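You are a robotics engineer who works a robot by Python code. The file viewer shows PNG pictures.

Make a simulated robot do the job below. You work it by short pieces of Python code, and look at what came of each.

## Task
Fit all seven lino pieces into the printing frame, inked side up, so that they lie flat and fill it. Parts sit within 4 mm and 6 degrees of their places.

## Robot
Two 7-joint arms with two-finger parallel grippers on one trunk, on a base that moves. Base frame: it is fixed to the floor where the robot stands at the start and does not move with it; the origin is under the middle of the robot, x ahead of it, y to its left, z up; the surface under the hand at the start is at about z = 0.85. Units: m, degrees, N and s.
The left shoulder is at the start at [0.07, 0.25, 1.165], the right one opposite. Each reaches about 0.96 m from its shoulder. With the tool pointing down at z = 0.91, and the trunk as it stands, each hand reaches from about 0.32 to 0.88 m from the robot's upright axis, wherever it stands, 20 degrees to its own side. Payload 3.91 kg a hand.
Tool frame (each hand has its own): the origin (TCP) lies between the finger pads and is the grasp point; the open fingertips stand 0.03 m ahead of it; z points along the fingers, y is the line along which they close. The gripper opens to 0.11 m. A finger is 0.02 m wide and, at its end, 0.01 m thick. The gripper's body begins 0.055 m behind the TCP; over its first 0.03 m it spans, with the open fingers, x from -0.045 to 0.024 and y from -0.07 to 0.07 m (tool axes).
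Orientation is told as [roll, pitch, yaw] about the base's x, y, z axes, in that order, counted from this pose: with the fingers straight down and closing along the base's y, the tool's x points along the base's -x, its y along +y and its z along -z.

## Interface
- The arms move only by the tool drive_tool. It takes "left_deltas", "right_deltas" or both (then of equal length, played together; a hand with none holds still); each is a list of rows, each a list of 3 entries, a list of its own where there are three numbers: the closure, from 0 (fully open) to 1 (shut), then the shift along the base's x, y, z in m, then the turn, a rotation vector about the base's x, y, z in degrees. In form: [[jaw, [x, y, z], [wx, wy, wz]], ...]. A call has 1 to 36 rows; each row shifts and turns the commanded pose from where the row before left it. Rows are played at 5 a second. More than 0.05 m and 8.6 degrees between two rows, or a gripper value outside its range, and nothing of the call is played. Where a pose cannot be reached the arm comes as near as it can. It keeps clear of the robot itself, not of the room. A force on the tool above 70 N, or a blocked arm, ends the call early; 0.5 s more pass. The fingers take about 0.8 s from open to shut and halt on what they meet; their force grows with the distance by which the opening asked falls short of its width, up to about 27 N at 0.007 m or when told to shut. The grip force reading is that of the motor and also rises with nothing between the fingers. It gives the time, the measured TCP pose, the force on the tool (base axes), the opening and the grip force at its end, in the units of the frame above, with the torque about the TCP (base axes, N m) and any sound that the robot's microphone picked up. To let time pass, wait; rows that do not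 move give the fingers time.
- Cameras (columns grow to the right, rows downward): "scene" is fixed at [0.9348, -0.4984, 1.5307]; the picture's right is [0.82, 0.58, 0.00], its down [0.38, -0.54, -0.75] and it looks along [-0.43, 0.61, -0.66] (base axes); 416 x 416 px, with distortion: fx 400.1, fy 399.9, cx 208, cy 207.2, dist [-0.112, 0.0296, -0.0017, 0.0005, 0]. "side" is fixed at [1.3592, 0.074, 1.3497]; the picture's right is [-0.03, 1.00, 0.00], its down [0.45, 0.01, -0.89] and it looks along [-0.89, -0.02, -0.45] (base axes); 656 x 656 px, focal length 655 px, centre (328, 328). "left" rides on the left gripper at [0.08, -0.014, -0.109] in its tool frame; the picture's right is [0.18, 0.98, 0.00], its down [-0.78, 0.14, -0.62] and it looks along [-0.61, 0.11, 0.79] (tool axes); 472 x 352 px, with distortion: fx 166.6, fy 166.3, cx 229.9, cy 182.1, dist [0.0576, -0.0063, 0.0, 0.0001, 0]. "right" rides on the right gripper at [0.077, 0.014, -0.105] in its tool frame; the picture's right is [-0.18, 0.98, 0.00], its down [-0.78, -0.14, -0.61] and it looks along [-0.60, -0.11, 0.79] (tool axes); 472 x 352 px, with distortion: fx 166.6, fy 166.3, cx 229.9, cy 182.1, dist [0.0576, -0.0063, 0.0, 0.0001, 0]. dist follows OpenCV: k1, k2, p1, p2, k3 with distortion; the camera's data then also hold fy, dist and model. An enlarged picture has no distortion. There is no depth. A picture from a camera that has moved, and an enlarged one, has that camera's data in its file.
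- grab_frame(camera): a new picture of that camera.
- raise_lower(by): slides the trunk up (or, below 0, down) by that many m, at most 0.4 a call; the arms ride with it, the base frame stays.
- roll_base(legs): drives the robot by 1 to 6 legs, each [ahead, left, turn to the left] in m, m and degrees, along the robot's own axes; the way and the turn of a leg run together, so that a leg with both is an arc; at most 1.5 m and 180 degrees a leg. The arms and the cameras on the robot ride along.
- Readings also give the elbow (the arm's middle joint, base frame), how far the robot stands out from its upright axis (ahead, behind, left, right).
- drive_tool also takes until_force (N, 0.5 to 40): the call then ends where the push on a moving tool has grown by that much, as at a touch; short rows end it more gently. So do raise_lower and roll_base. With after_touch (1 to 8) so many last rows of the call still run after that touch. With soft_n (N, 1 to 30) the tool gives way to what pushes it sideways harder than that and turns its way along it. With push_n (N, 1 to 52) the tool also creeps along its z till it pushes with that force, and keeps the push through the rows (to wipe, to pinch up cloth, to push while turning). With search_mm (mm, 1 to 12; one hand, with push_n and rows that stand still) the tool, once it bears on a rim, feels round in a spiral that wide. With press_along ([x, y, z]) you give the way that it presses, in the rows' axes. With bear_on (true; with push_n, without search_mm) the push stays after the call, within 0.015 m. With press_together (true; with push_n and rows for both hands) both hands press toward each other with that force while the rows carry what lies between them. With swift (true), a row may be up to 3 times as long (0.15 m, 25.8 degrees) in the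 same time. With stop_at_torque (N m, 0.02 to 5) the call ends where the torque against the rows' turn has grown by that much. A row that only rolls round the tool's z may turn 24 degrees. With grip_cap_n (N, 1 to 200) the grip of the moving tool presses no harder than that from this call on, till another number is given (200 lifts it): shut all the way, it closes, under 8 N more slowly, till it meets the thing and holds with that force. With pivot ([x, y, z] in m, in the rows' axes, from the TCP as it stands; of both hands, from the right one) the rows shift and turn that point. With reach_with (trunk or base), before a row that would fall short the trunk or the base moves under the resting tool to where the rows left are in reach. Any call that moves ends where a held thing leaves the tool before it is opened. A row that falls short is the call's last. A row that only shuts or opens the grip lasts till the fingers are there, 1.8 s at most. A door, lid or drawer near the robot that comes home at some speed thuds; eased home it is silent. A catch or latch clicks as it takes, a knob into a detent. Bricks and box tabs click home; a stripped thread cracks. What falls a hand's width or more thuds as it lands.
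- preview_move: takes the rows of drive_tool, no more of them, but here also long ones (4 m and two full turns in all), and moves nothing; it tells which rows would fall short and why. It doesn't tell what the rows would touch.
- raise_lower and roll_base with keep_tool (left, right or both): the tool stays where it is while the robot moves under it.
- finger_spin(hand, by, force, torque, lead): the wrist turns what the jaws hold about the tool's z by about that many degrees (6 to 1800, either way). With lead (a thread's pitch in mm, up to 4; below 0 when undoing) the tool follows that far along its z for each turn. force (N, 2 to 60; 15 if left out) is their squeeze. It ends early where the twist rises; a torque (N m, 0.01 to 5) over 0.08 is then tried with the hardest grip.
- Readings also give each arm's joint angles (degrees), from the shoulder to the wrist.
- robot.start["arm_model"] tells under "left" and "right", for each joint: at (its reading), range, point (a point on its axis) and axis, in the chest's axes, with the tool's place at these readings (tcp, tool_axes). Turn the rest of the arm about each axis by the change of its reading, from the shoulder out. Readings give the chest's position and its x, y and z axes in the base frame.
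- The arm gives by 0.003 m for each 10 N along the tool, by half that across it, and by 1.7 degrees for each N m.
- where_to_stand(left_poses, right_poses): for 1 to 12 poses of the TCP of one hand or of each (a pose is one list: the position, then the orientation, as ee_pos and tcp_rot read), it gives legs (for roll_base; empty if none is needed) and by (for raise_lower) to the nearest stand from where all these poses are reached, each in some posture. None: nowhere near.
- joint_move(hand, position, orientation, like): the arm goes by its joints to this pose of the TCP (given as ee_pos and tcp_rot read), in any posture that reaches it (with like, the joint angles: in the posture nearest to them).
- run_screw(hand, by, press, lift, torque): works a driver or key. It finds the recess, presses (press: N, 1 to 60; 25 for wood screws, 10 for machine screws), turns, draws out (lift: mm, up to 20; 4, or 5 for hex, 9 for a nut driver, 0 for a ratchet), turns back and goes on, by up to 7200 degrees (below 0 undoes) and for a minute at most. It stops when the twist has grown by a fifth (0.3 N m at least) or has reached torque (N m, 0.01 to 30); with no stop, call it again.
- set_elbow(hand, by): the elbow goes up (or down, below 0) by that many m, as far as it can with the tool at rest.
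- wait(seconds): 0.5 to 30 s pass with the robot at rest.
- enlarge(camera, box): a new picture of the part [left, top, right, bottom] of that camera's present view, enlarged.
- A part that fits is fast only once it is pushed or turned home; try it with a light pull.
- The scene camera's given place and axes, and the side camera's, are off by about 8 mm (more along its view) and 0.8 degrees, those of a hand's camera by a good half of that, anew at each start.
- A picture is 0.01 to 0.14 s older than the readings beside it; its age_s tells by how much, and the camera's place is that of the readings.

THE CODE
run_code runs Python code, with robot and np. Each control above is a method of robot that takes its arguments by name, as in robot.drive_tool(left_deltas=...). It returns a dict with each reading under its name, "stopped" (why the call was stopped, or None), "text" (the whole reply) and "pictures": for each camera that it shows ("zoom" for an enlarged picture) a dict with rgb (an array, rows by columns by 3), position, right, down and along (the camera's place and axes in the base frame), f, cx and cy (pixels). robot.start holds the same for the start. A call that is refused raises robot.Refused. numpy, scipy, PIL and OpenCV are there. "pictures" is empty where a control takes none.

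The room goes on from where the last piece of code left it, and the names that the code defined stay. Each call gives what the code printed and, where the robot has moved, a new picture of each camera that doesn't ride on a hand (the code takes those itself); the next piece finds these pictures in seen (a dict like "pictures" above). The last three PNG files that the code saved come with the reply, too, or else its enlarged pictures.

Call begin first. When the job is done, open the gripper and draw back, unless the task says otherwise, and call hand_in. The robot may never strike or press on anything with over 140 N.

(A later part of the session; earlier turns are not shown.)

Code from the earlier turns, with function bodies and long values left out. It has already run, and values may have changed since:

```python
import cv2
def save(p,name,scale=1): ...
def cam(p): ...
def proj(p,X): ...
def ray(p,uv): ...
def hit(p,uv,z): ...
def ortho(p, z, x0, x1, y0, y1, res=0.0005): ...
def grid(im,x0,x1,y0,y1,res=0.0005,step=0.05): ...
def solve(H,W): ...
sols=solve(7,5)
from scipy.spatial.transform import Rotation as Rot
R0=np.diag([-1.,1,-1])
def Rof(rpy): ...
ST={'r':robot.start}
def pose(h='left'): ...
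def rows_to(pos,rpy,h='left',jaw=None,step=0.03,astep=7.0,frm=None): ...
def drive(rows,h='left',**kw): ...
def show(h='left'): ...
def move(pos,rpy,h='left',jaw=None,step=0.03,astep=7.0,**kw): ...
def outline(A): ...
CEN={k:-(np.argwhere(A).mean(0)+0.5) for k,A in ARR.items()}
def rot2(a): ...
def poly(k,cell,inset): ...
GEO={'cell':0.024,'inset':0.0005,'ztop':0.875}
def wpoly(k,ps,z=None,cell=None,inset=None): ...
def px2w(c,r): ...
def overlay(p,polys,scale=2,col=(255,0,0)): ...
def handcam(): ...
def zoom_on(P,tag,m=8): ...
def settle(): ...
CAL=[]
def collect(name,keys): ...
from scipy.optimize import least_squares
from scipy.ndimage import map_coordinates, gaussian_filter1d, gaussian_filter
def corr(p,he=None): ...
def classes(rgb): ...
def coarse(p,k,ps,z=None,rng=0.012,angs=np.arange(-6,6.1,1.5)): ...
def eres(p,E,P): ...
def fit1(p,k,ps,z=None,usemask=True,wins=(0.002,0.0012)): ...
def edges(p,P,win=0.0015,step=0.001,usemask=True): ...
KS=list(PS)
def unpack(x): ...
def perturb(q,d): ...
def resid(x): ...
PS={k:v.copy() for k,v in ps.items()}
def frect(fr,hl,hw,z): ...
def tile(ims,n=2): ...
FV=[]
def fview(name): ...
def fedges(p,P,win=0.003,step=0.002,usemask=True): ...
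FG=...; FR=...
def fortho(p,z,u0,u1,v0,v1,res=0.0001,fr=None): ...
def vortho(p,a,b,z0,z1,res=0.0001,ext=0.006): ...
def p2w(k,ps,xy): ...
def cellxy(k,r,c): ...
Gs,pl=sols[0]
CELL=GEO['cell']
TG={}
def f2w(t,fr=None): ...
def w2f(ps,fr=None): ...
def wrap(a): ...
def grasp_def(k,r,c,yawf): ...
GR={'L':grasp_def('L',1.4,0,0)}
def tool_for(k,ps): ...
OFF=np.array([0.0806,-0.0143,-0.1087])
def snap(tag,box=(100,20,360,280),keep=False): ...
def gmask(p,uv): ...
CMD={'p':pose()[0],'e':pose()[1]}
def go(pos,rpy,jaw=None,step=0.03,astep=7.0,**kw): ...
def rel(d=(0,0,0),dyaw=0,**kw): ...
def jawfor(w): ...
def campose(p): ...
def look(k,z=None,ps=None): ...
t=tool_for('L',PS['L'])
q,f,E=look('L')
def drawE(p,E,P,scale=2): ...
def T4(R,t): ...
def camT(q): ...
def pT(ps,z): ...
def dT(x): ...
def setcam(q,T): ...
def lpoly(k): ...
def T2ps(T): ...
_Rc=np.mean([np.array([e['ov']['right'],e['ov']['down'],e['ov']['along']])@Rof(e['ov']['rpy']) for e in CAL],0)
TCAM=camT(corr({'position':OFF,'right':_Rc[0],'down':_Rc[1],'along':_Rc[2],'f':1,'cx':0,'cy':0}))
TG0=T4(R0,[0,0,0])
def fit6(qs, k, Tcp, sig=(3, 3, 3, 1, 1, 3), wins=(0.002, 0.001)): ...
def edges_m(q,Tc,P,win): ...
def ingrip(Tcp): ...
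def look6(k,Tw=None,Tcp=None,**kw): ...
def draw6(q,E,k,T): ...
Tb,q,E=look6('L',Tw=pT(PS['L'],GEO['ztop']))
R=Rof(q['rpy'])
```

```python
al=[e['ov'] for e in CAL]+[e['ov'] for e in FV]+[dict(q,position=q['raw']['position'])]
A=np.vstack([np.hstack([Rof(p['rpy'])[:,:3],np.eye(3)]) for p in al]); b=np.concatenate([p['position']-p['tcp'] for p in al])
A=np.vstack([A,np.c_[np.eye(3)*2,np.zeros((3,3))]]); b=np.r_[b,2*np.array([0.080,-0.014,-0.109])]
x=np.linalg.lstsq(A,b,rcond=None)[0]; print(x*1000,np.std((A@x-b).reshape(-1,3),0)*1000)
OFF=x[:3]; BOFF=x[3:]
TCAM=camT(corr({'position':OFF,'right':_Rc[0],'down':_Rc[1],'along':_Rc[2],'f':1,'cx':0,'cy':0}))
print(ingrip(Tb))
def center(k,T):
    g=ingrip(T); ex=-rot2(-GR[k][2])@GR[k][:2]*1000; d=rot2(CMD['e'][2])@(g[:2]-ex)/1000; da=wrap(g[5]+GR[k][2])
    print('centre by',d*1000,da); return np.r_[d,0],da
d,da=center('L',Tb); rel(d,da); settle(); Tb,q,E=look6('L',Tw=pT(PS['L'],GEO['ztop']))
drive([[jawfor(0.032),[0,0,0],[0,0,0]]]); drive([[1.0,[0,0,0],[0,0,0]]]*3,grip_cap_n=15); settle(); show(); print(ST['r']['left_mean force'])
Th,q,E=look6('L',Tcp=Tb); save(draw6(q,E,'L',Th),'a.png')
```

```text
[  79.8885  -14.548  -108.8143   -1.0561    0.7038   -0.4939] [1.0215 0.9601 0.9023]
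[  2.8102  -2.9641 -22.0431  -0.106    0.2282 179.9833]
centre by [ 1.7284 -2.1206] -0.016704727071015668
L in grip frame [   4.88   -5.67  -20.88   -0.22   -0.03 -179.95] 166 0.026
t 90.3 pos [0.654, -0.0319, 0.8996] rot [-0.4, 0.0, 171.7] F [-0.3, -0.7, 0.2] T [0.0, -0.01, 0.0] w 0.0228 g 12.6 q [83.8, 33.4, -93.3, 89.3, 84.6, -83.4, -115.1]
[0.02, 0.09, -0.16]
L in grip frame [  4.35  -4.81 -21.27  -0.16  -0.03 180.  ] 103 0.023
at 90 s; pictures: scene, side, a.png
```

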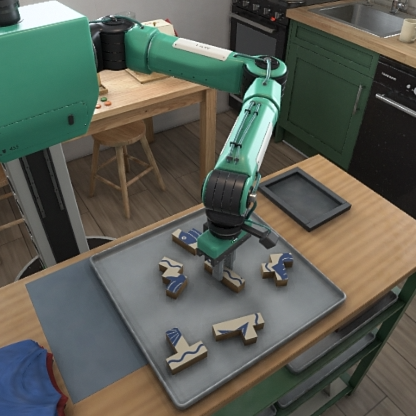

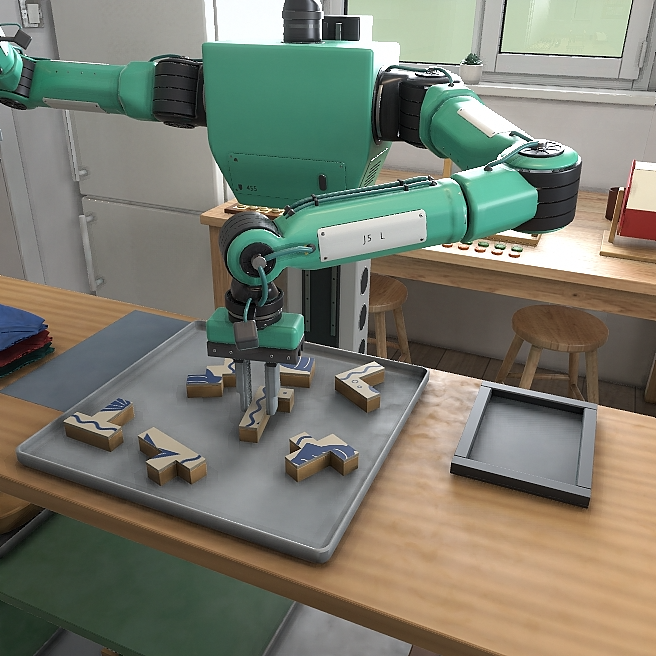

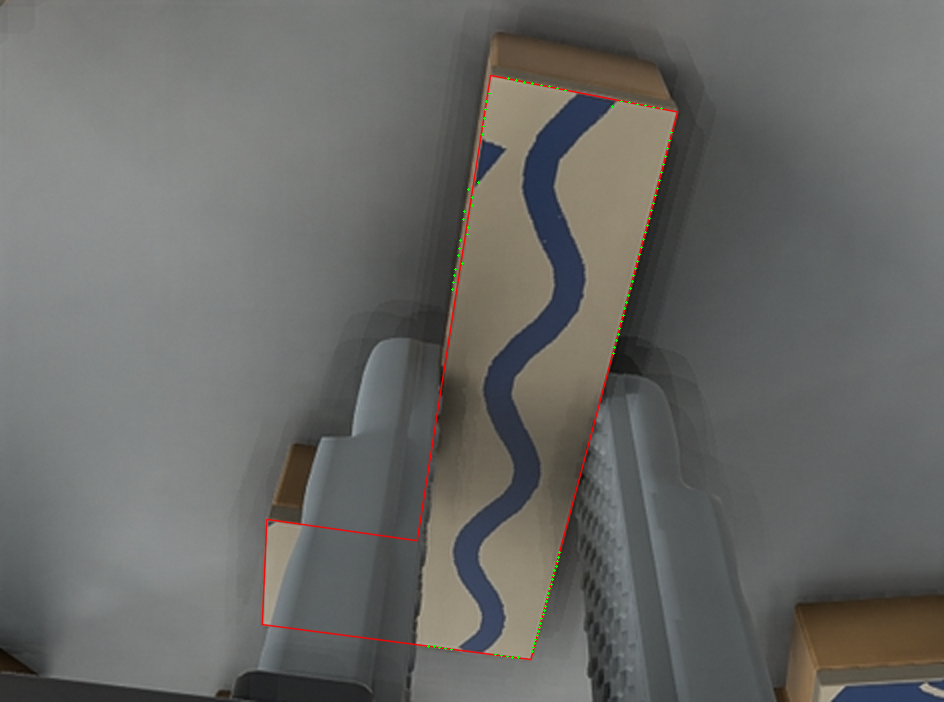

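```python
PL={}   # placed pieces, in frame coordinates
ZS=0.8765
def tool_from_piece(psw,ztop,Th):
    # TCP position and yaw that put the held piece at psw / ztop
    g=ingrip(Th); yaw=psw[2]-g[5]; yaw=CMD['e'][2]+wrap(yaw-CMD['e'][2])
    return np.r_[psw[:2]-rot2(yaw)@g[:2]/1000,ztop-g[2]/1000],yaw
def scene_shots():
    # overview plus tiles over the frame
    hc=handcam(); P=frect(FR,FG['hl']+.004,FG['hw']+.004,FG['z'])
    D=np.concatenate([np.linspace(P[i],P[(i+1)%4],40) for i in range(4)]); uv=proj(hc,D)
    ok=(uv[:,0]>0)&(uv[:,0]<472)&(uv[:,1]>0)&(uv[:,1]<215); uv=uv[ok]
    x0,x1=max(0,uv[:,0].min()-5),min(472,uv[:,0].max()+5); y0,y1=max(0,uv[:,1].min()-5),min(220,uv[:,1].max()+5)
    nx=int(np.ceil((x1-x0)/170)); ny=int(np.ceil((y1-y0)/125)); out=[]
    for j in range(ny):
        for i in range(nx):
            out.append(corr(snap('s',[int(x0+(x1-x0)*i/nx),int(y0+(y1-y0)*j/ny),int(x0+(x1-x0)*(i+1)/nx),int(y0+(y1-y0)*(j+1)/ny)])))
    return out
def hidden(q,uv,held):
    if held is None or not len(uv): return np.zeros(len(uv),bool)
    k,Th=held; qq=setcam(q,np.linalg.inv(Th)); H,W=q['rgb'].shape[:2]; M=np.zeros((H,W),np.uint8)
    for z in np.linspace(0,-0.0225,12):
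        cv2.fillPoly(M,[np.clip(np.round(proj(qq,wpoly(k,[0,0,0],z,inset=-0.001))),-5000,5000).astype(np.int32)],1)
    return M[np.clip(uv[:,1].astype(int),0,H-1),np.clip(uv[:,0].astype(int),0,W-1)]>0
def locate(qs,held=None,free=(),wins=(0.003,0.0012),verbose=True):
    # camera pose from the frame's outline and the placed pieces; pieces named in free are fitted too
    T0=camT(qs[0]); piv=T4(np.eye(3),qs[0]['tcp']); free=list(free); x=np.zeros(6+3*len(free)); PF=frect(FR,**FG)
    def mk(x):
        T=piv@dT(x[:6])@np.linalg.inv(piv)@T0; pls={k:np.array(v,float) for k,v in PL.items()}
        for i,k in enumerate(free): pls[k]=pls[k]+x[6+3*i:9+3*i]*[.001,.001,1]
        return T,pls
    for it,win in enumerate(wins):
        T,pls=mk(x); ob=[]
        for q in qs:
            qq=setcam(q,T); E=fedges(qq,PF,win,step=0.0015); E=E[~hidden(q,E,held)]
            if len(E): ob.append((q,'frame',E))
            if it>0 or free:
              for k in pls:
                E=edges(qq,wpoly(k,f2w(pls[k]),ZS),min(win,0.001) if k not in free else min(win,0.002)); E=E[~hidden(q,E,held)]
                if len(E): ob.append((q,k,E))
        def f(x):
            T,pls=mk(x)
            return np.concatenate([eres(setcam(q,T),E,PF if k=='frame' else wpoly(k,f2w(pls[k]),ZS)) for q,k,E in ob]+[x[:6]*[.1,.1,.2,2,2,.5],x[6:]*0.1])
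        s=least_squares(f,x,loss='soft_l1',f_scale=0.1); x=s.x
    T,pls=mk(x)
    if verbose:
        n={}
        for q,k,E in ob:
            for e,r_ in zip(E,eres(setcam(q,T),E,PF if k=='frame' else wpoly(k,f2w(pls[k]),ZS))): n.setdefault(k+(str(int(e[2])) if k=='frame' else ''),[]).append(r_)
        print('cam corr',np.round(x[:6],2),{k:(len(v),round(float(np.median(v)),2),round(float(np.median(np.abs(v))),2)) for k,v in n.items()})
    return T,pls,ob
def held_state(k,Th,T):
    Tw=T@Th; ps=T2ps(Tw); f=w2f([ps[0],ps[1],ps[5]]); d=(f-TG[k])*[1000,1000,1]; d[2]=wrap(d[2])
    print(k,'held: off nominal (u,v,yaw)',np.round(d,2),'bottom z %.4f'%(ps[2]-0.0225),'tilt',np.round(Rot.from_matrix(Tw[:3,:3]).apply([0,0,1])[:2]@rot2(FR[2])*57.3,2))
    return d,ps[2]-0.0225
def measure(k,Th,show_=True,free=()):
    settle(); Th2,q,E=look6(k,Tcp=Th,sig=(1,1,0.5,0.5,0.5,1),wins=(0.001,0.0008)); qs=scene_shots(); T,pls,ob=locate(qs,(k,Th2),free=free)
    d,zb=held_state(k,Th2,T)
    if show_:
        ims=[]
        for q_ in qs:
            qq=setcam(q_,T); Es=[E_ for q2,_,E_ in ob if q2 is q_]
            ims.append(drawE(qq,np.concatenate(Es) if Es else [],[frect(FR,**FG)]+[wpoly(kk,f2w(v),ZS) for kk,v in pls.items()],1))
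        save(tile(ims,2 if len(ims)<=4 else 3),'m.png')
    global LAST; LAST=dict(T=T,qs=qs,Th=Th2,q=q,pls=pls,ob=ob)
    return d,zb,Th2
rel([0,0,0.012],step=0.006); rel([0,0,0.04]); settle(); Th,q,E=look6('L',Tcp=Th); show()
pos,yaw=tool_from_piece(f2w(TG['L']+[-0.002,-0.002,0]),0.866+0.0225+0.008,Th); yaw=FR[2]+wrap(yaw-FR[2]); print(pos,yaw)
go([pos[0],pos[1],0.955],[0,0,yaw]); go(pos,[0,0,yaw],step=0.015)
d,zb,Th=measure('L',Th); show()
```

```text
L in grip frame [   3.77   -5.26  -19.86   -0.19   -1.12 -179.78] 93 0.022
t 92.8 pos [0.6537, -0.0298, 0.9505] rot [-0.2, 0.1, 171.7] F [0.5, 0.1, -0.5] T [0.0, 0.0, 0.0] w 0.0228 g 13.1 q [88.7, 34.1, -92.8, 90.9, 88.6, -86.7, -114.6]
[0.7314 0.3404 0.9164] -20.560128905088078
L in grip frame [   4.43   -4.7   -21.18   -0.16   -0.28 -179.93] 108 0.021
cam corr [ 1.32  0.66 -0.48  0.09 -0.09  0.05] {'frame2': (98, -0.0, 0.01), 'frame0': (28, 0.01, 0.04), 'frame3': (50, 0.01, 0.03)}
L held: off nominal (u,v,yaw) [-2.36  0.05 -0.33] bottom z 0.8698 tilt [ 0.45 -0.44]
t 100.4 pos [0.7314, 0.3427, 0.9143] rot [0.3, 0.3, -20.8] F [0.0, 0.3, -0.6] T [0.01, 0.02, -0.02] w 0.0228 g 13.0 q [81.7, 67.4, -89.1, 82.1, 87.6, -83.0, 10.8]
at 100 s; pictures: scene, side, m.png
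```

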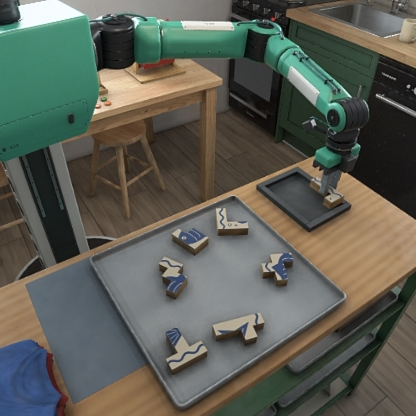

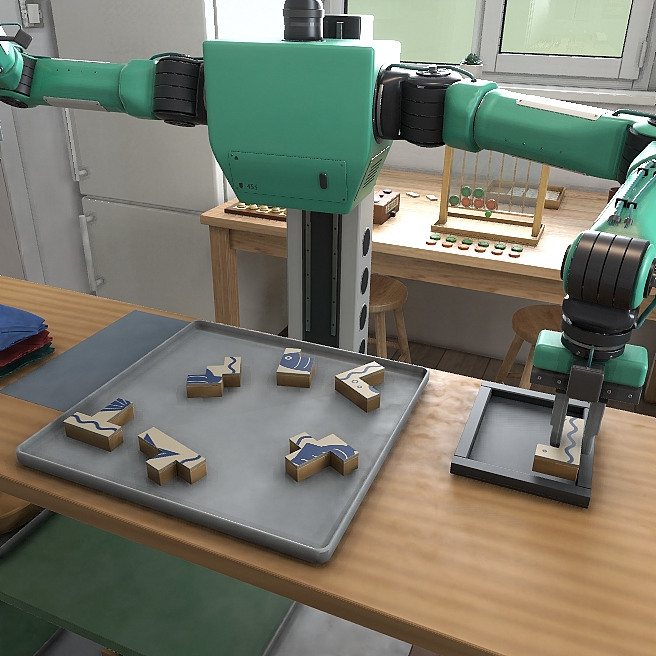

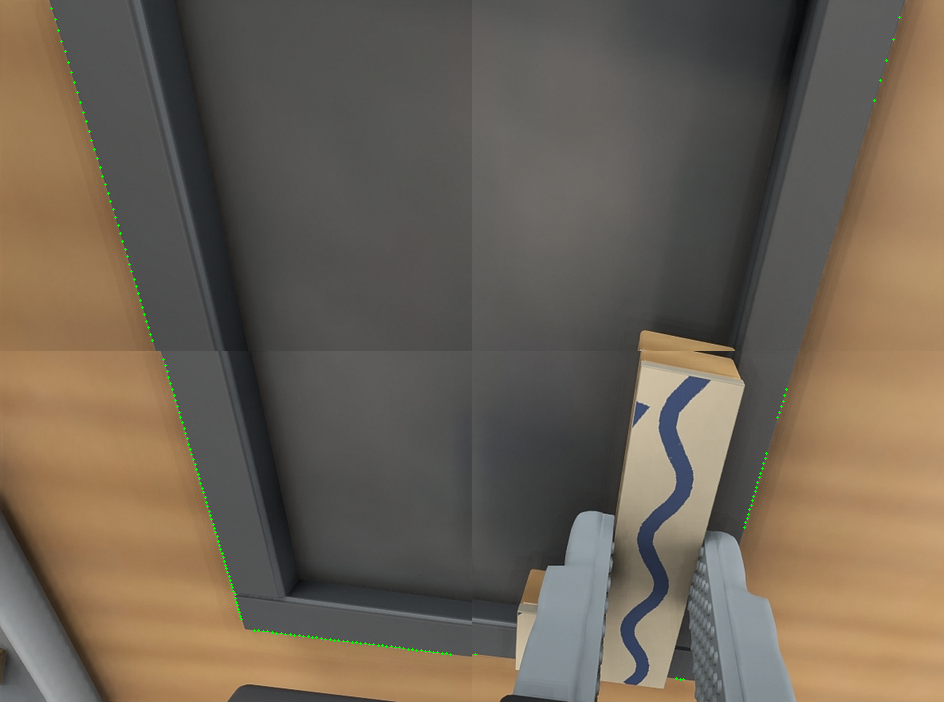

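```python
def edges(p,P,win=0.0015,step=0.001,usemask=True):
    f=np.asarray(p['rgb']).astype(np.float32); H,W=f.shape[:2]; out=[]
    c,b=classes(p['rgb'])
    if c.sum()<30: return np.zeros((0,3))
    cc=np.median(f[c],axis=0)
    for i in range(len(P)):
        a,bb=P[i],P[(i+1)%len(P)]; L=np.linalg.norm(bb-a); d=(bb-a)/L; nout=np.cross(d,[0,0,1.])
        s=np.arange(0.002,L-0.002,step); X=a+s[:,None]*d
        uv=proj(p,X); uo=proj(p,X+nout*win); tt=proj(p,X+d*0.001)-uv; ud=proj(p,X-[0,0,0.004])-uv
        g=gmask(p,uv) if usemask else np.zeros(len(uv),bool)
        for u,o,t,gm,dn in zip(uv,uo,tt,g,ud):
            if gm or u.min()<0 or u[0]>W or u[1]>H or o.min()<0: continue
            t=t/np.linalg.norm(t); n=np.array([t[1],-t[0]]); w=(o-u)@n
            if w<0: n=-n; w=-w
            if 0.15<dn@n<3.0: continue    # lino's side seen at a grazing angle
            w=max(w,2.5); r=np.arange(-w-3,w+3.01,0.25); pts=u+r[:,None]*n
            if pts.min()<2 or pts[:,0].max()>W-3 or pts[:,1].max()>H-3: continue
            pr=np.mean([np.stack([map_coordinates(f[...,ch],[pts[:,1]+e*t[1],pts[:,0]+e*t[0]],order=1) for ch in range(3)],-1) for e in(-1,0,1)],0)
            red=pr[:,0]; inner=pr[4:12].mean(0); k_=inner[0]/cc[0]
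            if not(0.68<k_<1.2) or np.abs(inner/k_-cc).max()>13 or np.ptp(red[:12])>22: continue
            gd=-gaussian_filter1d(red,2.0,order=1)*4
            idx=[j for j in range(10,len(r)-10) if gd[j]>=gd[j-1] and gd[j]>gd[j+1] and gd[j]>7]
            if not idx: continue
            j=idx[0]; o2=pr[min(j+8,len(r)-1)]
            if o2[2]/(o2[0]+1)>1.35: continue
            dd=(gd[j-1]-gd[j+1])/(2*(gd[j-1]-2*gd[j]+gd[j+1])); e=u+(r[j]+dd*0.25)*n
            out.append([e[0],e[1],i])
    return np.array(out).reshape(-1,3)
qq=setcam(LAST['qs'][1],LAST['T'])
im=fortho(qq,FG['z'],-0.05,0.0,0.05,0.09); save(np.clip(im*1.3,0,255),'a.png')
print(im[240:260,110:160:2].mean(0).astype(int))
T2,q,E=look6('L',Tcp=Th,sig=(1,1,3,1,1,1),wins=(0.001,0.0008)); save(draw6(q,E,'L',T2),'b.png')
```

```text
[[116  90  65]
 [116  91  66]
 [116  90  66]
 [112  86  63]
 [108  84  60]
 [109  84  61]
 [108  84  61]
 [108  84  61]
 [107  85  65]
 [105  88  72]
 [ 97  87  78]
 [ 89  85  81]
 [ 87  86  84]
 [ 86  86  85]
 [ 86  86  85]
 [ 86  86  85]
 [ 86  86  85]
 [ 86  86  85]
 [ 86  86  85]
 [ 86  86  85]
 [ 86  86  85]
 [ 86  86  85]
 [ 86  86  85]
 [ 86  85  85]
 [ 86  85  85]]
L in grip frame [   4.45   -4.72  -21.21   -0.22   -0.25 -179.92] 85 0.012
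at 100 s; pictures: a.png, b.png
```

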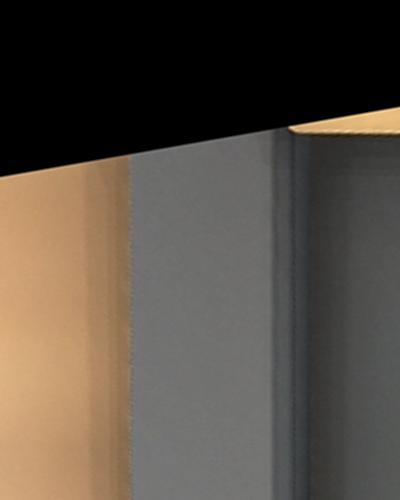

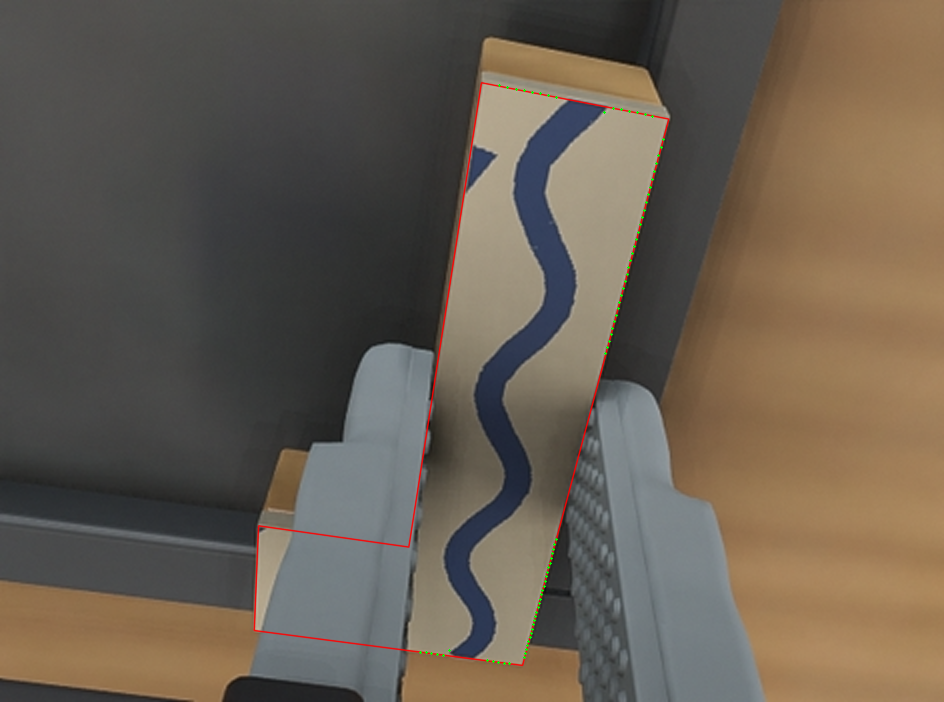

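```python
def fedges(p,P,win=0.003,step=0.002,usemask=True):
    f=np.asarray(p['rgb']).astype(np.float32); H,W=f.shape[:2]; out=[]
    for i in range(4):
        a,bb=P[i],P[(i+1)%4]; L=np.linalg.norm(bb-a); d=(bb-a)/L; nout=np.cross(d,[0,0,1.])
        if (p['position']-a)@nout>-0.002: continue
        s=np.arange(0.003,L-0.003,step); X=a+s[:,None]*d
        uv=proj(p,X); uo=proj(p,X+nout*win); tt=proj(p,X+d*0.001)-uv
        g=gmask(p,uv) if usemask else np.zeros(len(uv),bool)
        for u,o,t,gm in zip(uv,uo,tt,g):
            if gm or u.min()<0 or u[0]>W or u[1]>H or o.min()<0: continue
            t=t/np.linalg.norm(t); n=np.array([t[1],-t[0]]); w=(o-u)@n
            if w<0: n=-n; w=-w
            w=max(w,2.5); r=np.arange(-w-3,w+3.01,0.25); pts=u+r[:,None]*n
            if pts.min()<2 or pts[:,0].max()>W-3 or pts[:,1].max()>H-3: continue
            pr=np.mean([np.stack([map_coordinates(f[...,ch],[pts[:,1]+e*t[1],pts[:,0]+e*t[0]],order=1) for ch in range(3)],-1) for e in(-1,0,1)],0)
            inn=pr[:8].mean(0); ou=pr[-8:].mean(0)
            if abs(inn[0]-inn[2])>16 or ou[0]-ou[2]<30 or ou[2]/ou[0]>0.68: continue
            lum=np.array([.3,.6,.1]); wv=lum if (ou-inn)@lum>28 else np.array([1.,0,-1])
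            gd=gaussian_filter1d(pr@wv,2.0,order=1)*4; j=8+gd[8:-8].argmax()
            if gd[j]<6 or gd[j]<gd[j-1] or gd[j]<gd[j+1]: continue
            dd=(gd[j-1]-gd[j+1])/(2*(gd[j-1]-2*gd[j]+gd[j+1])); e=u+(r[j]+dd*0.25)*n
            out.append([e[0],e[1],i])
    return np.array(out).reshape(-1,3)
def correct(k,d,want,dz=0.0,level=False,**kw):
    # shift and turn so that the piece's centre gets the wanted offset (mm, mm, deg); turn is about the piece's centre
    e=np.array(want,float)-d; g=ingrip(LAST['Th']); off=rot2(CMD['e'][2])@g[:2]/1000
    dxy=rot2(FR[2])@e[:2]/1000+off-rot2(e[2])@off
    Rn=Rot.from_euler('z',e[2],degrees=True).as_matrix()@Rof(CMD['e']); dp=np.r_[dxy,dz]
    if level:
        n=(LAST['T']@LAST['Th'])[:3,2]; w=np.cross(n,[0,0,1.]); Rn=Rot.from_rotvec(w).as_matrix()@Rn
        dp=dp-np.cross(w,np.r_[off,-0.033])
    en=Rot.from_matrix(Rn@R0.T).as_euler('xyz',degrees=True); en[2]=CMD['e'][2]+wrap(en[2]-CMD['e'][2])
    return go(CMD['p']+dp,en,**kw)
correct('L',d,[-1.5,-1.5,0],level=True); d,zb,Th=measure('L',Th); show()
```

```text
L in grip frame [   4.42   -4.73  -21.18   -0.18   -0.26 -179.92] 82 0.013
cam corr [ 0.82 -0.17  0.04 -0.04 -0.02  0.05] {'frame2': (97, -0.01, 0.02), 'frame0': (78, 0.0, 0.01), 'frame3': (48, 0.01, 0.03)}
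L held: off nominal (u,v,yaw) [-1.47 -2.11  0.16] bottom z 0.8696 tilt [-0.3   0.12]
t 101.4 pos [0.7307, 0.3393, 0.9141] rot [-0.4, -0.4, -20.3] F [0.2, -0.1, -0.5] T [0.0, 0.03, 0.01] w 0.0228 g 12.7 q [81.4, 67.7, -88.8, 82.5, 87.9, -82.2, 11.4]
at 101 s; pictures: scene, side, m.png
```

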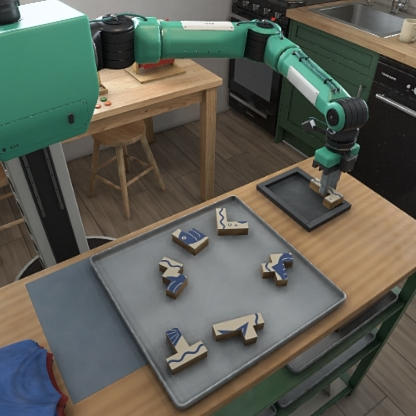

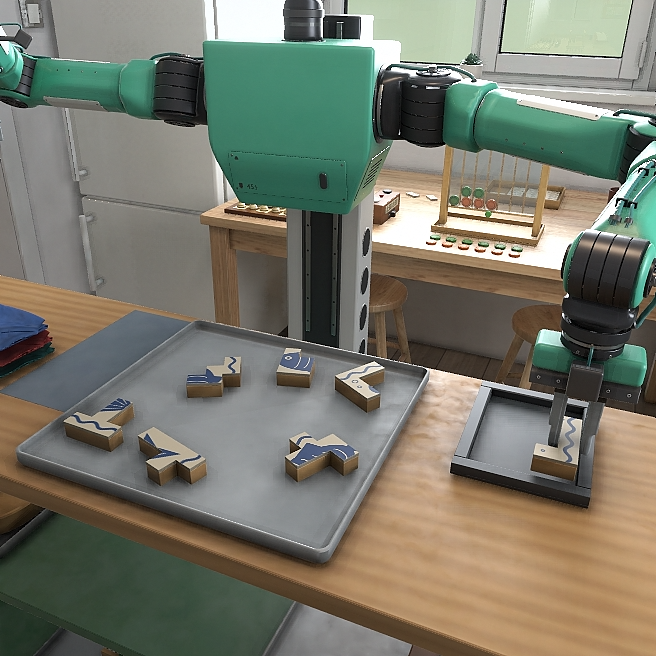

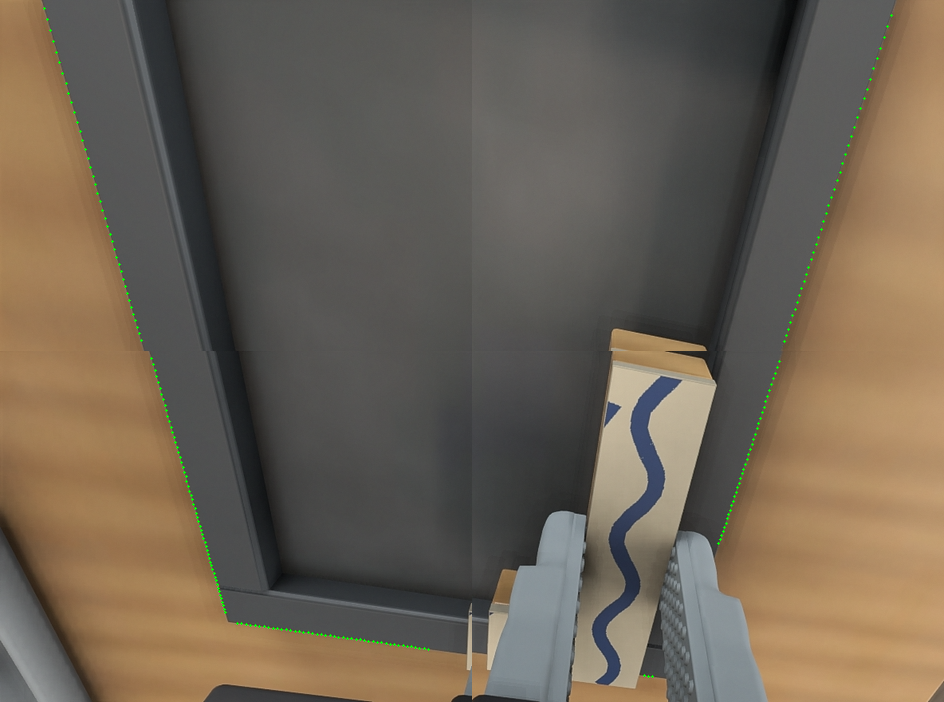

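```python
rel([0,0,-0.014],step=0.002,until_force=3); d,zb,Th=measure('L',Th); show(); print(ST['r']['left_mean force'])
```

```text
L in grip frame [   4.45   -4.68  -21.23   -0.2    -0.32 -179.91] 86 0.019
cam corr [ 0.16  0.46 -0.42 -0.   -0.02 -0.01] {'frame2': (97, -0.01, 0.02), 'frame0': (77, 0.0, 0.01)}
L held: off nominal (u,v,yaw) [-2.02 -2.05  0.17] bottom z 0.8555 tilt [-0.05  0.22]
t 104.0 pos [0.7324, 0.3393, 0.9011] rot [-0.3, -0.4, -20.2] F [-0.1, 0.6, 1.3] T [0.01, 0.08, 0.02] w 0.0228 g 12.8 q [80.1, 67.4, -89.0, 82.1, 87.6, -80.8, 11.3]
[-0.09, -0.36, 0.92]
at 104 s; pictures: scene, side, m.png
```

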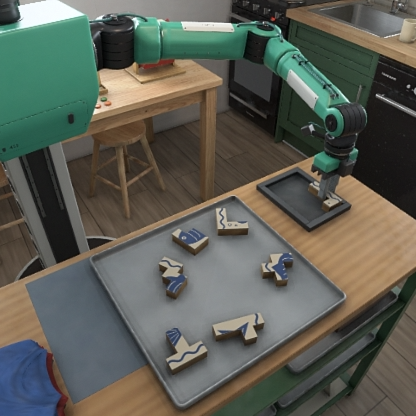

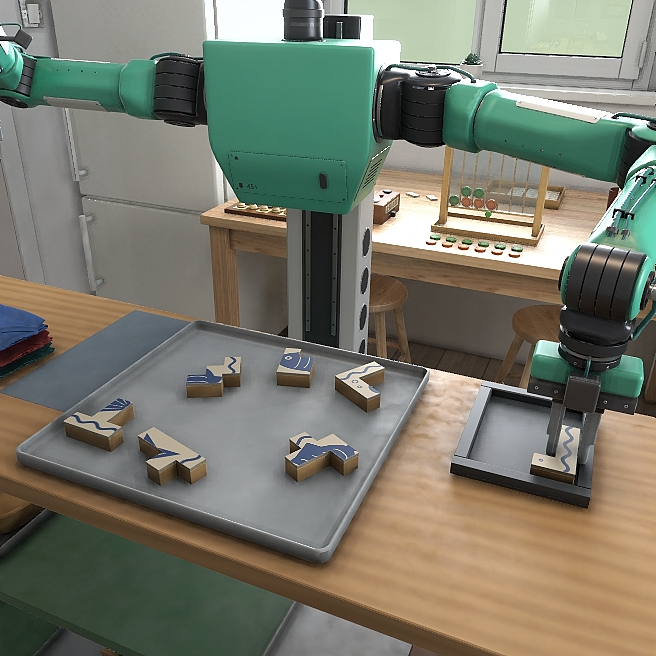

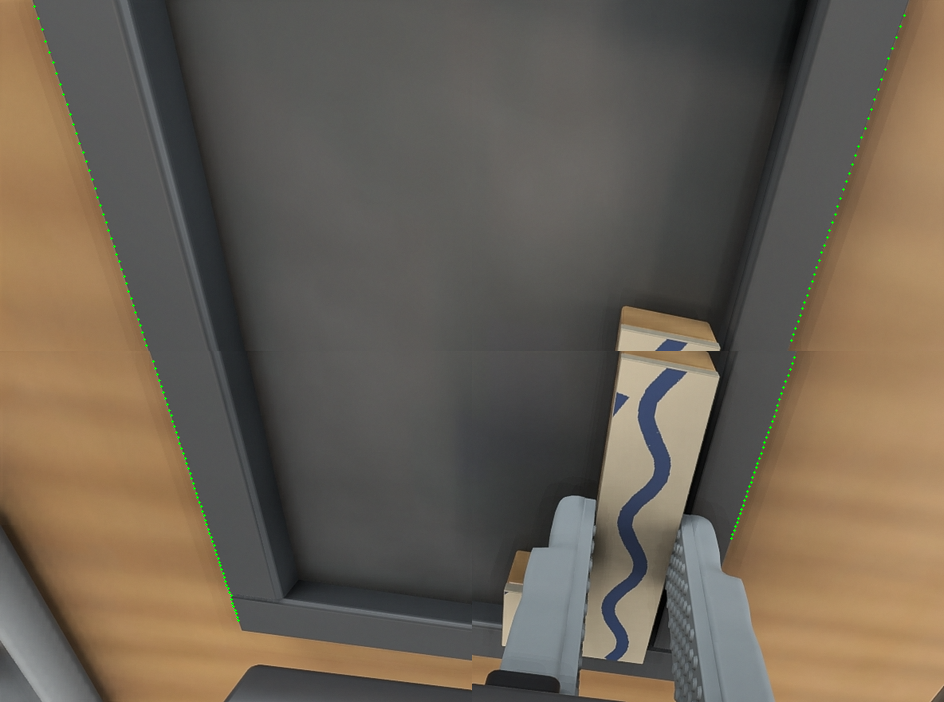

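```python
def gmask(p,uv):
    if 'raw' not in p: return np.zeros(len(uv),bool)
    q=corr(p['raw']); R=Rof(p['rpy']); t=p['raw']['position']-R@OFF; w=p['w']/2; m=np.zeros(len(uv),bool)
    boxes=[((-.0115,.0115),(s*(w-.0008),s*(w+.0115)),(-0.0,.031)) for s in(1,-1)]+[((-.012,.012),(s*(w-.0008),s*(w+.018)),(-.055,.008)) for s in(1,-1)]+[((-.03,.016),(-.075,.075),(-.07,-.055))]
    for bx in boxes:
        X=np.array([[a,b,c] for a in bx[0] for b in bx[1] for c in bx[2]])@R.T+t
        Rc,tc,K,_=cam(q); Y=(X-tc)@Rc.T; u=Y[:,:2]/Y[:,2:]*K[0,0]+K[:2,2]
        h=cv2.convexHull(u.astype(np.float32))
        m|=np.array([cv2.pointPolygonTest(h,(float(a),float(b)),False)>=0 for a,b in uv],bool)
    return m
ZS=0.878
T,_,_=locate(LAST['qs'],('L',Th)); d,zb=held_state('L',Th,T)
def force():
    F=np.array(ST['r']['left_mean force']); print('force u,v,z',np.round(np.r_[rot2(-FR[2])@F[:2],F[2]],2),'torque',ST['r']['left_ft_torque'])
correct('L',d,[0.0,0.0,0],dz=0.0007,step=0.001); d,zb,Th=measure('L',Th); force()
```

```text
cam corr [ 0.21  0.24 -0.22  0.14 -0.07 -0.01] {'frame2': (97, -0.01, 0.02), 'frame0': (80, 0.0, 0.01), 'frame3': (71, 0.0, 0.03)}
L held: off nominal (u,v,yaw) [-1.9  -2.17  0.17] bottom z 0.8557 tilt [-0.05  0.07]
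L in grip frame [   4.46   -4.69  -21.25   -0.22   -0.34 -179.95] 85 0.016
cam corr [ 1.41 -0.23 -0.12  0.06 -0.07 -0.02] {'frame2': (95, -0.0, 0.02), 'frame0': (81, 0.0, 0.01), 'frame3': (72, 0.0, 0.04)}
L held: off nominal (u,v,yaw) [ 0.37 -0.38  0.08] bottom z 0.8558 tilt [-0.06  0.05]
force u,v,z [-1.61 -0.31 -0.1 ] torque [0.03, 0.09, -0.05]
at 105 s; pictures: scene, side, m.png
```

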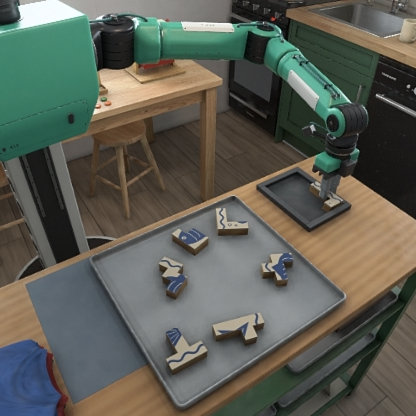

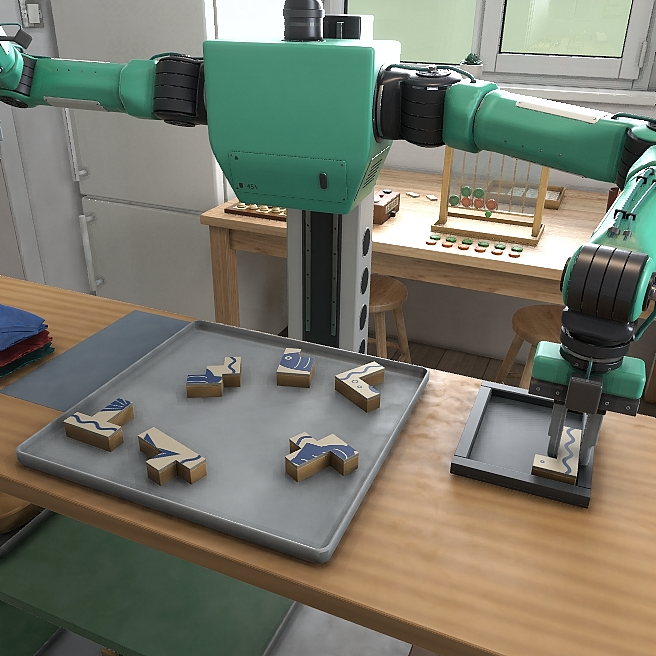

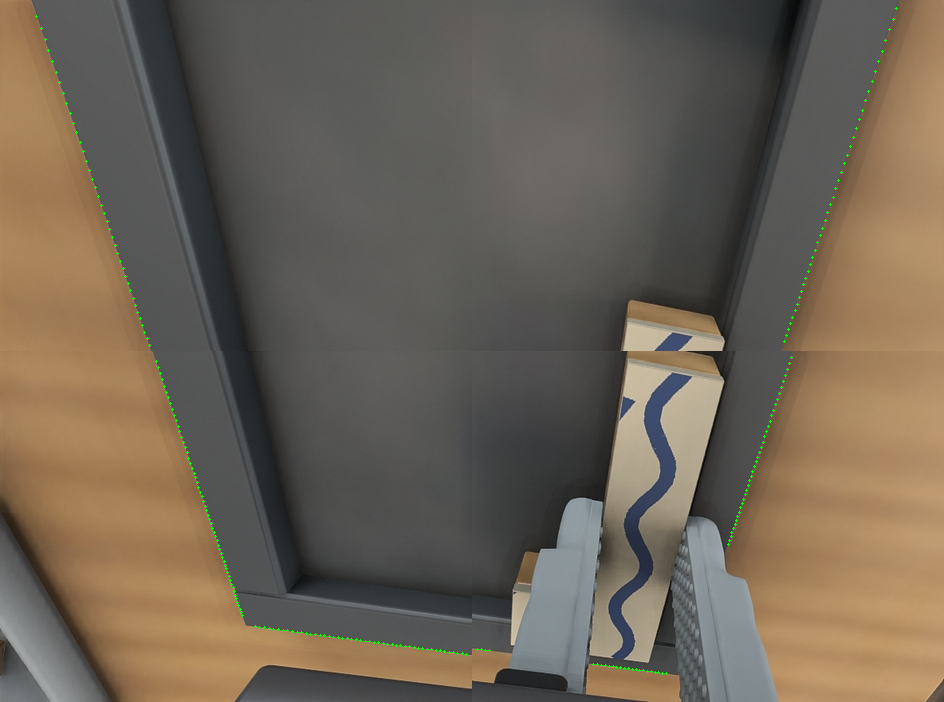

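```python
def relf(du=0,dv=0,dz=0,**kw): return rel(np.r_[rot2(FR[2])@np.array([du,dv]),dz]/1000,**kw)
relf(du=-0.3)
for i in range(4):
    relf(dv=0.5); d,zb,Th=measure('L',Th,show_=False); force()
    if (rot2(-FR[2])@np.array(ST['r']['left_mean force'][:2]))[1]<-1.2: break
```

```text
L in grip frame [   4.44   -4.71  -21.25   -0.24   -0.33 -179.95] 85 0.013
cam corr [ 0.4  -0.22 -0.8   0.03 -0.07 -0.03] {'frame2': (96, -0.01, 0.02), 'frame0': (79, 0.0, 0.01), 'frame3': (73, 0.0, 0.02)}
L held: off nominal (u,v,yaw) [-0.16  0.82  0.05] bottom z 0.8558 tilt [-0.24  0.12]
force u,v,z [ 0.3  -0.72 -0.03] torque [-0.04, 0.0, -0.01]
L in grip frame [   4.44   -4.72  -21.26   -0.25   -0.33 -179.96] 85 0.014
cam corr [ 0.41 -0.2  -0.73  0.08 -0.07 -0.02] {'frame2': (97, -0.01, 0.01), 'frame0': (79, 0.0, 0.01), 'frame3': (73, -0.0, 0.03)}
L held: off nominal (u,v,yaw) [-0.26  0.79  0.05] bottom z 0.8559 tilt [-0.21  0.08]
force u,v,z [ 0.71 -1.29 -0.3 ] torque [0.02, -0.02, 0.0]
at 108 s; pictures: scene, side, 271_zoom.png, 272_zoom.png, 273_zoom.png
```

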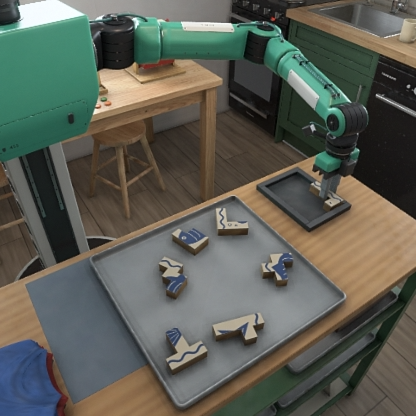

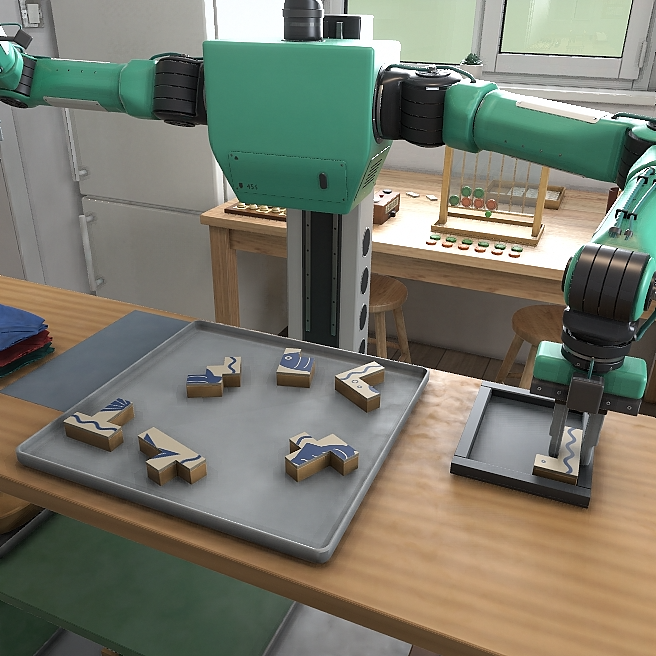

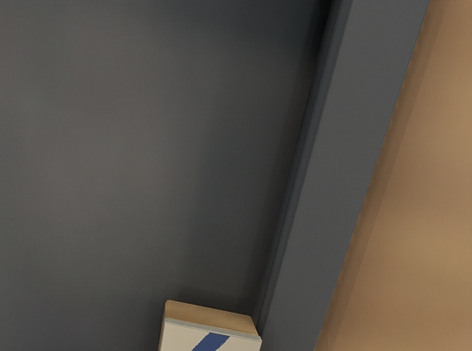

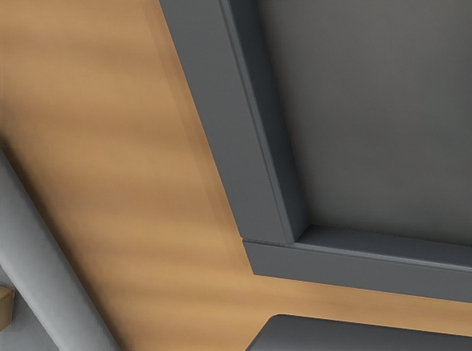

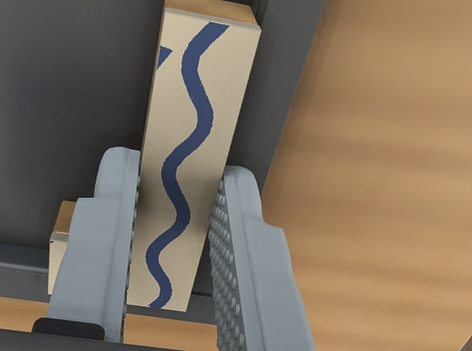

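```python
relf(du=0.6,dv=-0.4,dz=-0.5); d,zb,Th=measure('L',Th,show_=False); force()
def release(w=0.033,up=0.03):
    drive([[jawfor(w),[0,0,0],[0,0,0]]]*3); settle(); rel([0,0,0.012],step=0.004); rel([0,0,up-0.012])
release(); PL['L']=TG['L']+d*[.001,.001,1]
MV=[]
def mview(pos,yaw,z=0.95):
    w=f2w([pos[0],pos[1],0]); go([w[0],w[1],z],[0,0,FR[2]+yaw],jaw=0.0); settle(); qs=scene_shots(); MV.append(qs)
    T,pls,ob=locate(qs,free=list(PL)); 
    print({k:np.round((v-TG[k])*[1000,1000,1],2) for k,v in pls.items()})
    return T,pls,ob,qs
r1=mview([0.06,0.01],0); r2=mview([0.03,0.04],90); r3=mview([0.03,0.02],-90); r4=mview([0.0,0.02],-180)
```

```text
L in grip frame [   4.44   -4.72  -21.27   -0.27   -0.32 -179.96] 84 0.014
cam corr [-0.03 -0.9  -1.38 -0.06 -0.02 -0.  ] {'frame2': (96, -0.0, 0.02), 'frame0': (80, 0.0, 0.01), 'frame3': (73, 0.01, 0.03)}
L held: off nominal (u,v,yaw) [0.4  0.82 0.05] bottom z 0.8558 tilt [0.05 0.13]
force u,v,z [-2.17 -0.65  0.  ] torque [0.0, 0.06, 0.0]
cam corr [-0.24 -2.1  -0.35  0.   -0.02 -0.01] {'frame2': (76, -0.0, 0.01), 'frame0': (111, 0.01, 0.02), 'L': (235, 0.01, 0.02), 'frame3': (98, -0.0, 0.02)}
{'L': array([0.43, 0.5 , 0.08])}
cam corr [ 0.34 -0.4   0.42 -0.03  0.08  0.06] {'frame3': (90, -0.01, 0.02), 'frame1': (107, -0.01, 0.02), 'frame2': (66, 0.0, 0.02), 'frame0': (98, 0.0, 0.09), 'L': (228, 0.02, 0.02)}
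{'L': array([0.68, 0.47, 0.09])}
cam corr [-0.8   0.37  0.02 -0.07 -0.09  0.  ] {'frame1': (75, 0.0, 0.03), 'L': (243, -0.06, 0.07), 'frame3': (99, 0.0, 0.01), 'frame2': (106, 0.0, 0.03)}
{'L': array([0.54, 1.07, 0.07])}
cam corr [ 0.25 -0.19 -0.28 -0.02 -0.   -0.01] {'frame0': (131, 0.0, 0.02), 'frame3': (112, -0.01, 0.01), 'L': (246, 0.06, 0.06), 'frame2': (109, -0.0, 0.02), 'frame1': (80, -0.02, 0.04)}
{'L': array([0.96, 0.66, 0.04])}
at 128 s; pictures: scene, side, 307_zoom.png, 308_zoom.png, 309_zoom.png
```

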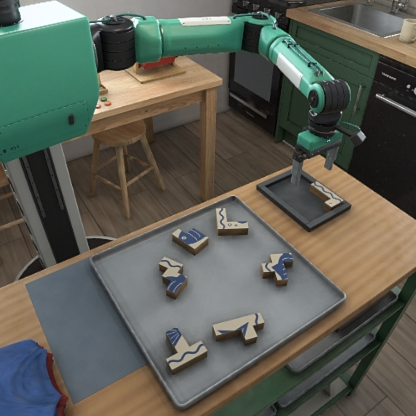

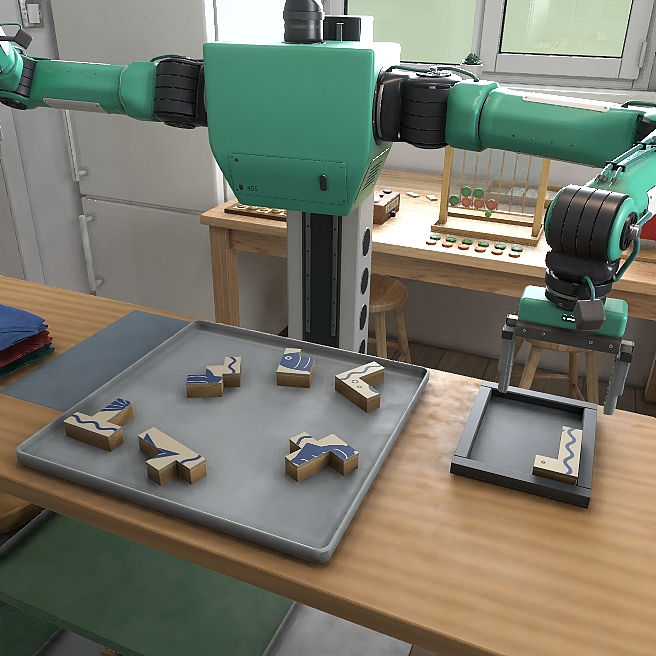

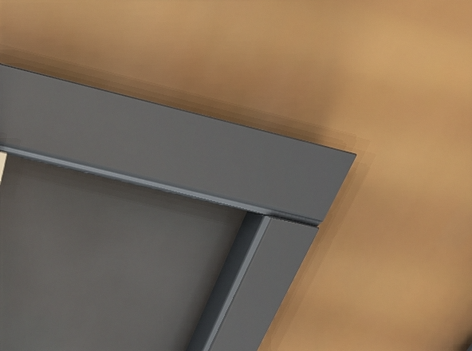

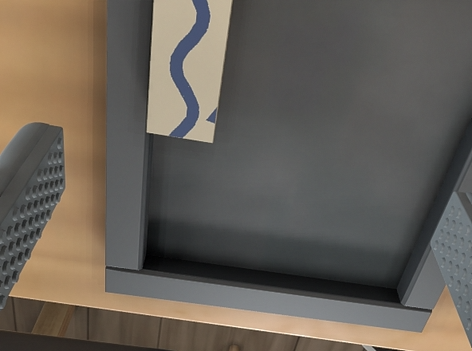

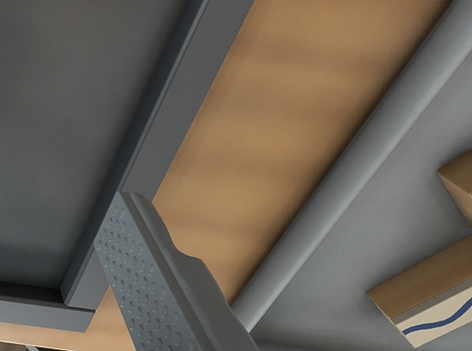

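```python
def joint(rs,keys,show=True):
    nk=len(keys); base={k:np.mean([r[1][k] for r in rs],0) for k in keys}
    def f(x,parts=False):
        out=[]; PF=frect(FR,FG['hl']+x[0]*.001,FG['hw']+x[1]*.001,FG['z']+x[2]*.001); dv=x[4+3*nk:].reshape(-1,6); pri=[]
        for (T,pls,ob,qs),d_ in zip(rs,dv):
            piv=T4(np.eye(3),qs[0]['tcp']); T2=piv@dT(d_)@np.linalg.inv(piv)@camT(qs[0])
            for q,k,E in ob:
                P=PF if k=='frame' else wpoly(k,f2w(base[k]+x[4+3*keys.index(k):7+3*keys.index(k)]*[.001,.001,1]),ZS+x[3]*.001)
                out.append(eres(setcam(q,T2),E,P))
            pri.append(d_*[.05,.05,.05,.5,.5,.5])
        return np.concatenate(out+pri)
    s=least_squares(f,np.zeros(4+3*nk+6*len(rs)),loss='soft_l1',f_scale=0.06); x=s.x
    pls={k:base[k]+x[4+3*i:7+3*i]*[.001,.001,1] for i,k in enumerate(keys)}
    print('dhl,dhw,dz,dZS',x[:4],'med',np.median(np.abs(s.fun))); print({k:np.round((v-TG[k])*[1000,1000,1],2) for k,v in pls.items()}); print(x[4+3*nk:].reshape(-1,6))
    return x,pls
x,pls=joint([r1,r2,r3,r4],['L'])
```

```text
dhl,dhw,dz,dZS [-0.6253 -0.4142  1.1279  0.2833] med 0.02349244385932859
{'L': array([0.39, 0.49, 0.07])}
[[-0.2026 -2.0674 -0.2402 -0.0116 -0.0288 -0.0093]
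 [-0.0012 -0.2668  0.5176  0.0334 -0.0076  0.0188]
 [-1.0877 -0.2373 -0.0218 -0.0785 -0.0799 -0.0106]
 [-0.4335 -0.1304 -0.2198 -0.062  -0.0724  0.0097]]
at 128 s; pictures: none, as the robot has not moved
```

```python
FG=dict(hl=FG['hl']+x[0]*.001,hw=FG['hw']+x[1]*.001,z=FG['z']+x[2]*.001); ZS+=x[3]*.001; print(FG,ZS)
PL={}; T,_,_=locate(LAST['qs'],('L',Th)); held_state('L',Th,T); PL=dict(pls)
ims=[]
for qs in MV:
    T,p_,ob=locate(qs,free=['L']); print(np.round((p_['L']-TG['L'])*[1000,1000,1],2))
def mosaic(qs,T,z,box=(-0.105,0.105,-0.081,0.081),res=0.0002):
    acc=None
    for q in qs:
        qq=setcam(q,T); im=fortho(qq,z,*box,res=res); m=fortho(dict(qq,rgb=np.full_like(q['rgb'],255)),z,*box,res=res)[...,0]==255
        m=cv2.erode(m.astype(np.uint8),np.ones((3,3)))>0
        if acc is None: acc=np.zeros_like(im)
        acc[m]=im[m]
    return acc
T,p_,ob=locate(MV[2]); im=mosaic(MV[2],T,FG['z'],(-0.03,0.105,0.0,0.081),0.00012); save(np.clip(im*1.3,0,255),'a.png')
```

```text
{'hl': np.float64(0.10056538839444644), 'hw': np.float64(0.07651672128989538), 'z': np.float64(0.8668904441338814)} 0.8782833315730684
cam corr [ 0.08 -1.14 -1.04 -0.07 -0.02 -0.01] {'frame2': (96, -0.0, 0.02), 'frame0': (80, -0.0, 0.01), 'frame3': (72, 0.01, 0.03)}
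L held: off nominal (u,v,yaw) [0.58 0.63 0.05] bottom z 0.8562 tilt [0.05 0.14]
cam corr [-0.2  -2.11 -0.25  0.01 -0.03 -0.  ] {'frame2': (75, 0.0, 0.01), 'frame0': (110, 0.0, 0.02), 'L': (235, 0.01, 0.01), 'frame3': (97, -0.0, 0.03)}
[0.38 0.47 0.07]
cam corr [-0.05 -0.13  0.54 -0.02 -0.03  0.04] {'frame3': (89, 0.0, 0.01), 'frame1': (106, 0.01, 0.02), 'frame2': (65, -0.01, 0.01), 'frame0': (97, -0.02, 0.09), 'L': (228, 0.0, 0.02)}
[0.35 0.57 0.12]
cam corr [-1.14 -0.22 -0.02 -0.08 -0.1   0.01] {'frame1': (74, 0.0, 0.02), 'L': (242, -0.08, 0.09), 'frame3': (100, 0.01, 0.01), 'frame2': (105, 0.0, 0.04)}
[0.33 0.49 0.09]
cam corr [-0.4  -0.17 -0.22 -0.05 -0.06 -0.  ] {'frame0': (130, -0.0, 0.02), 'frame3': (111, -0.0, 0.01), 'L': (246, 0.04, 0.04), 'frame2': (109, -0.0, 0.02), 'frame1': (80, -0.01, 0.04)}
[0.46 0.46 0.05]
cam corr [-1.08 -0.25 -0.02 -0.07 -0.08 -0.01] {'frame1': (74, 0.0, 0.02), 'L': (243, -0.09, 0.09), 'frame3': (100, 0.01, 0.02), 'frame2': (105, 0.0, 0.04)}
at 128 s; pictures: a.png
```

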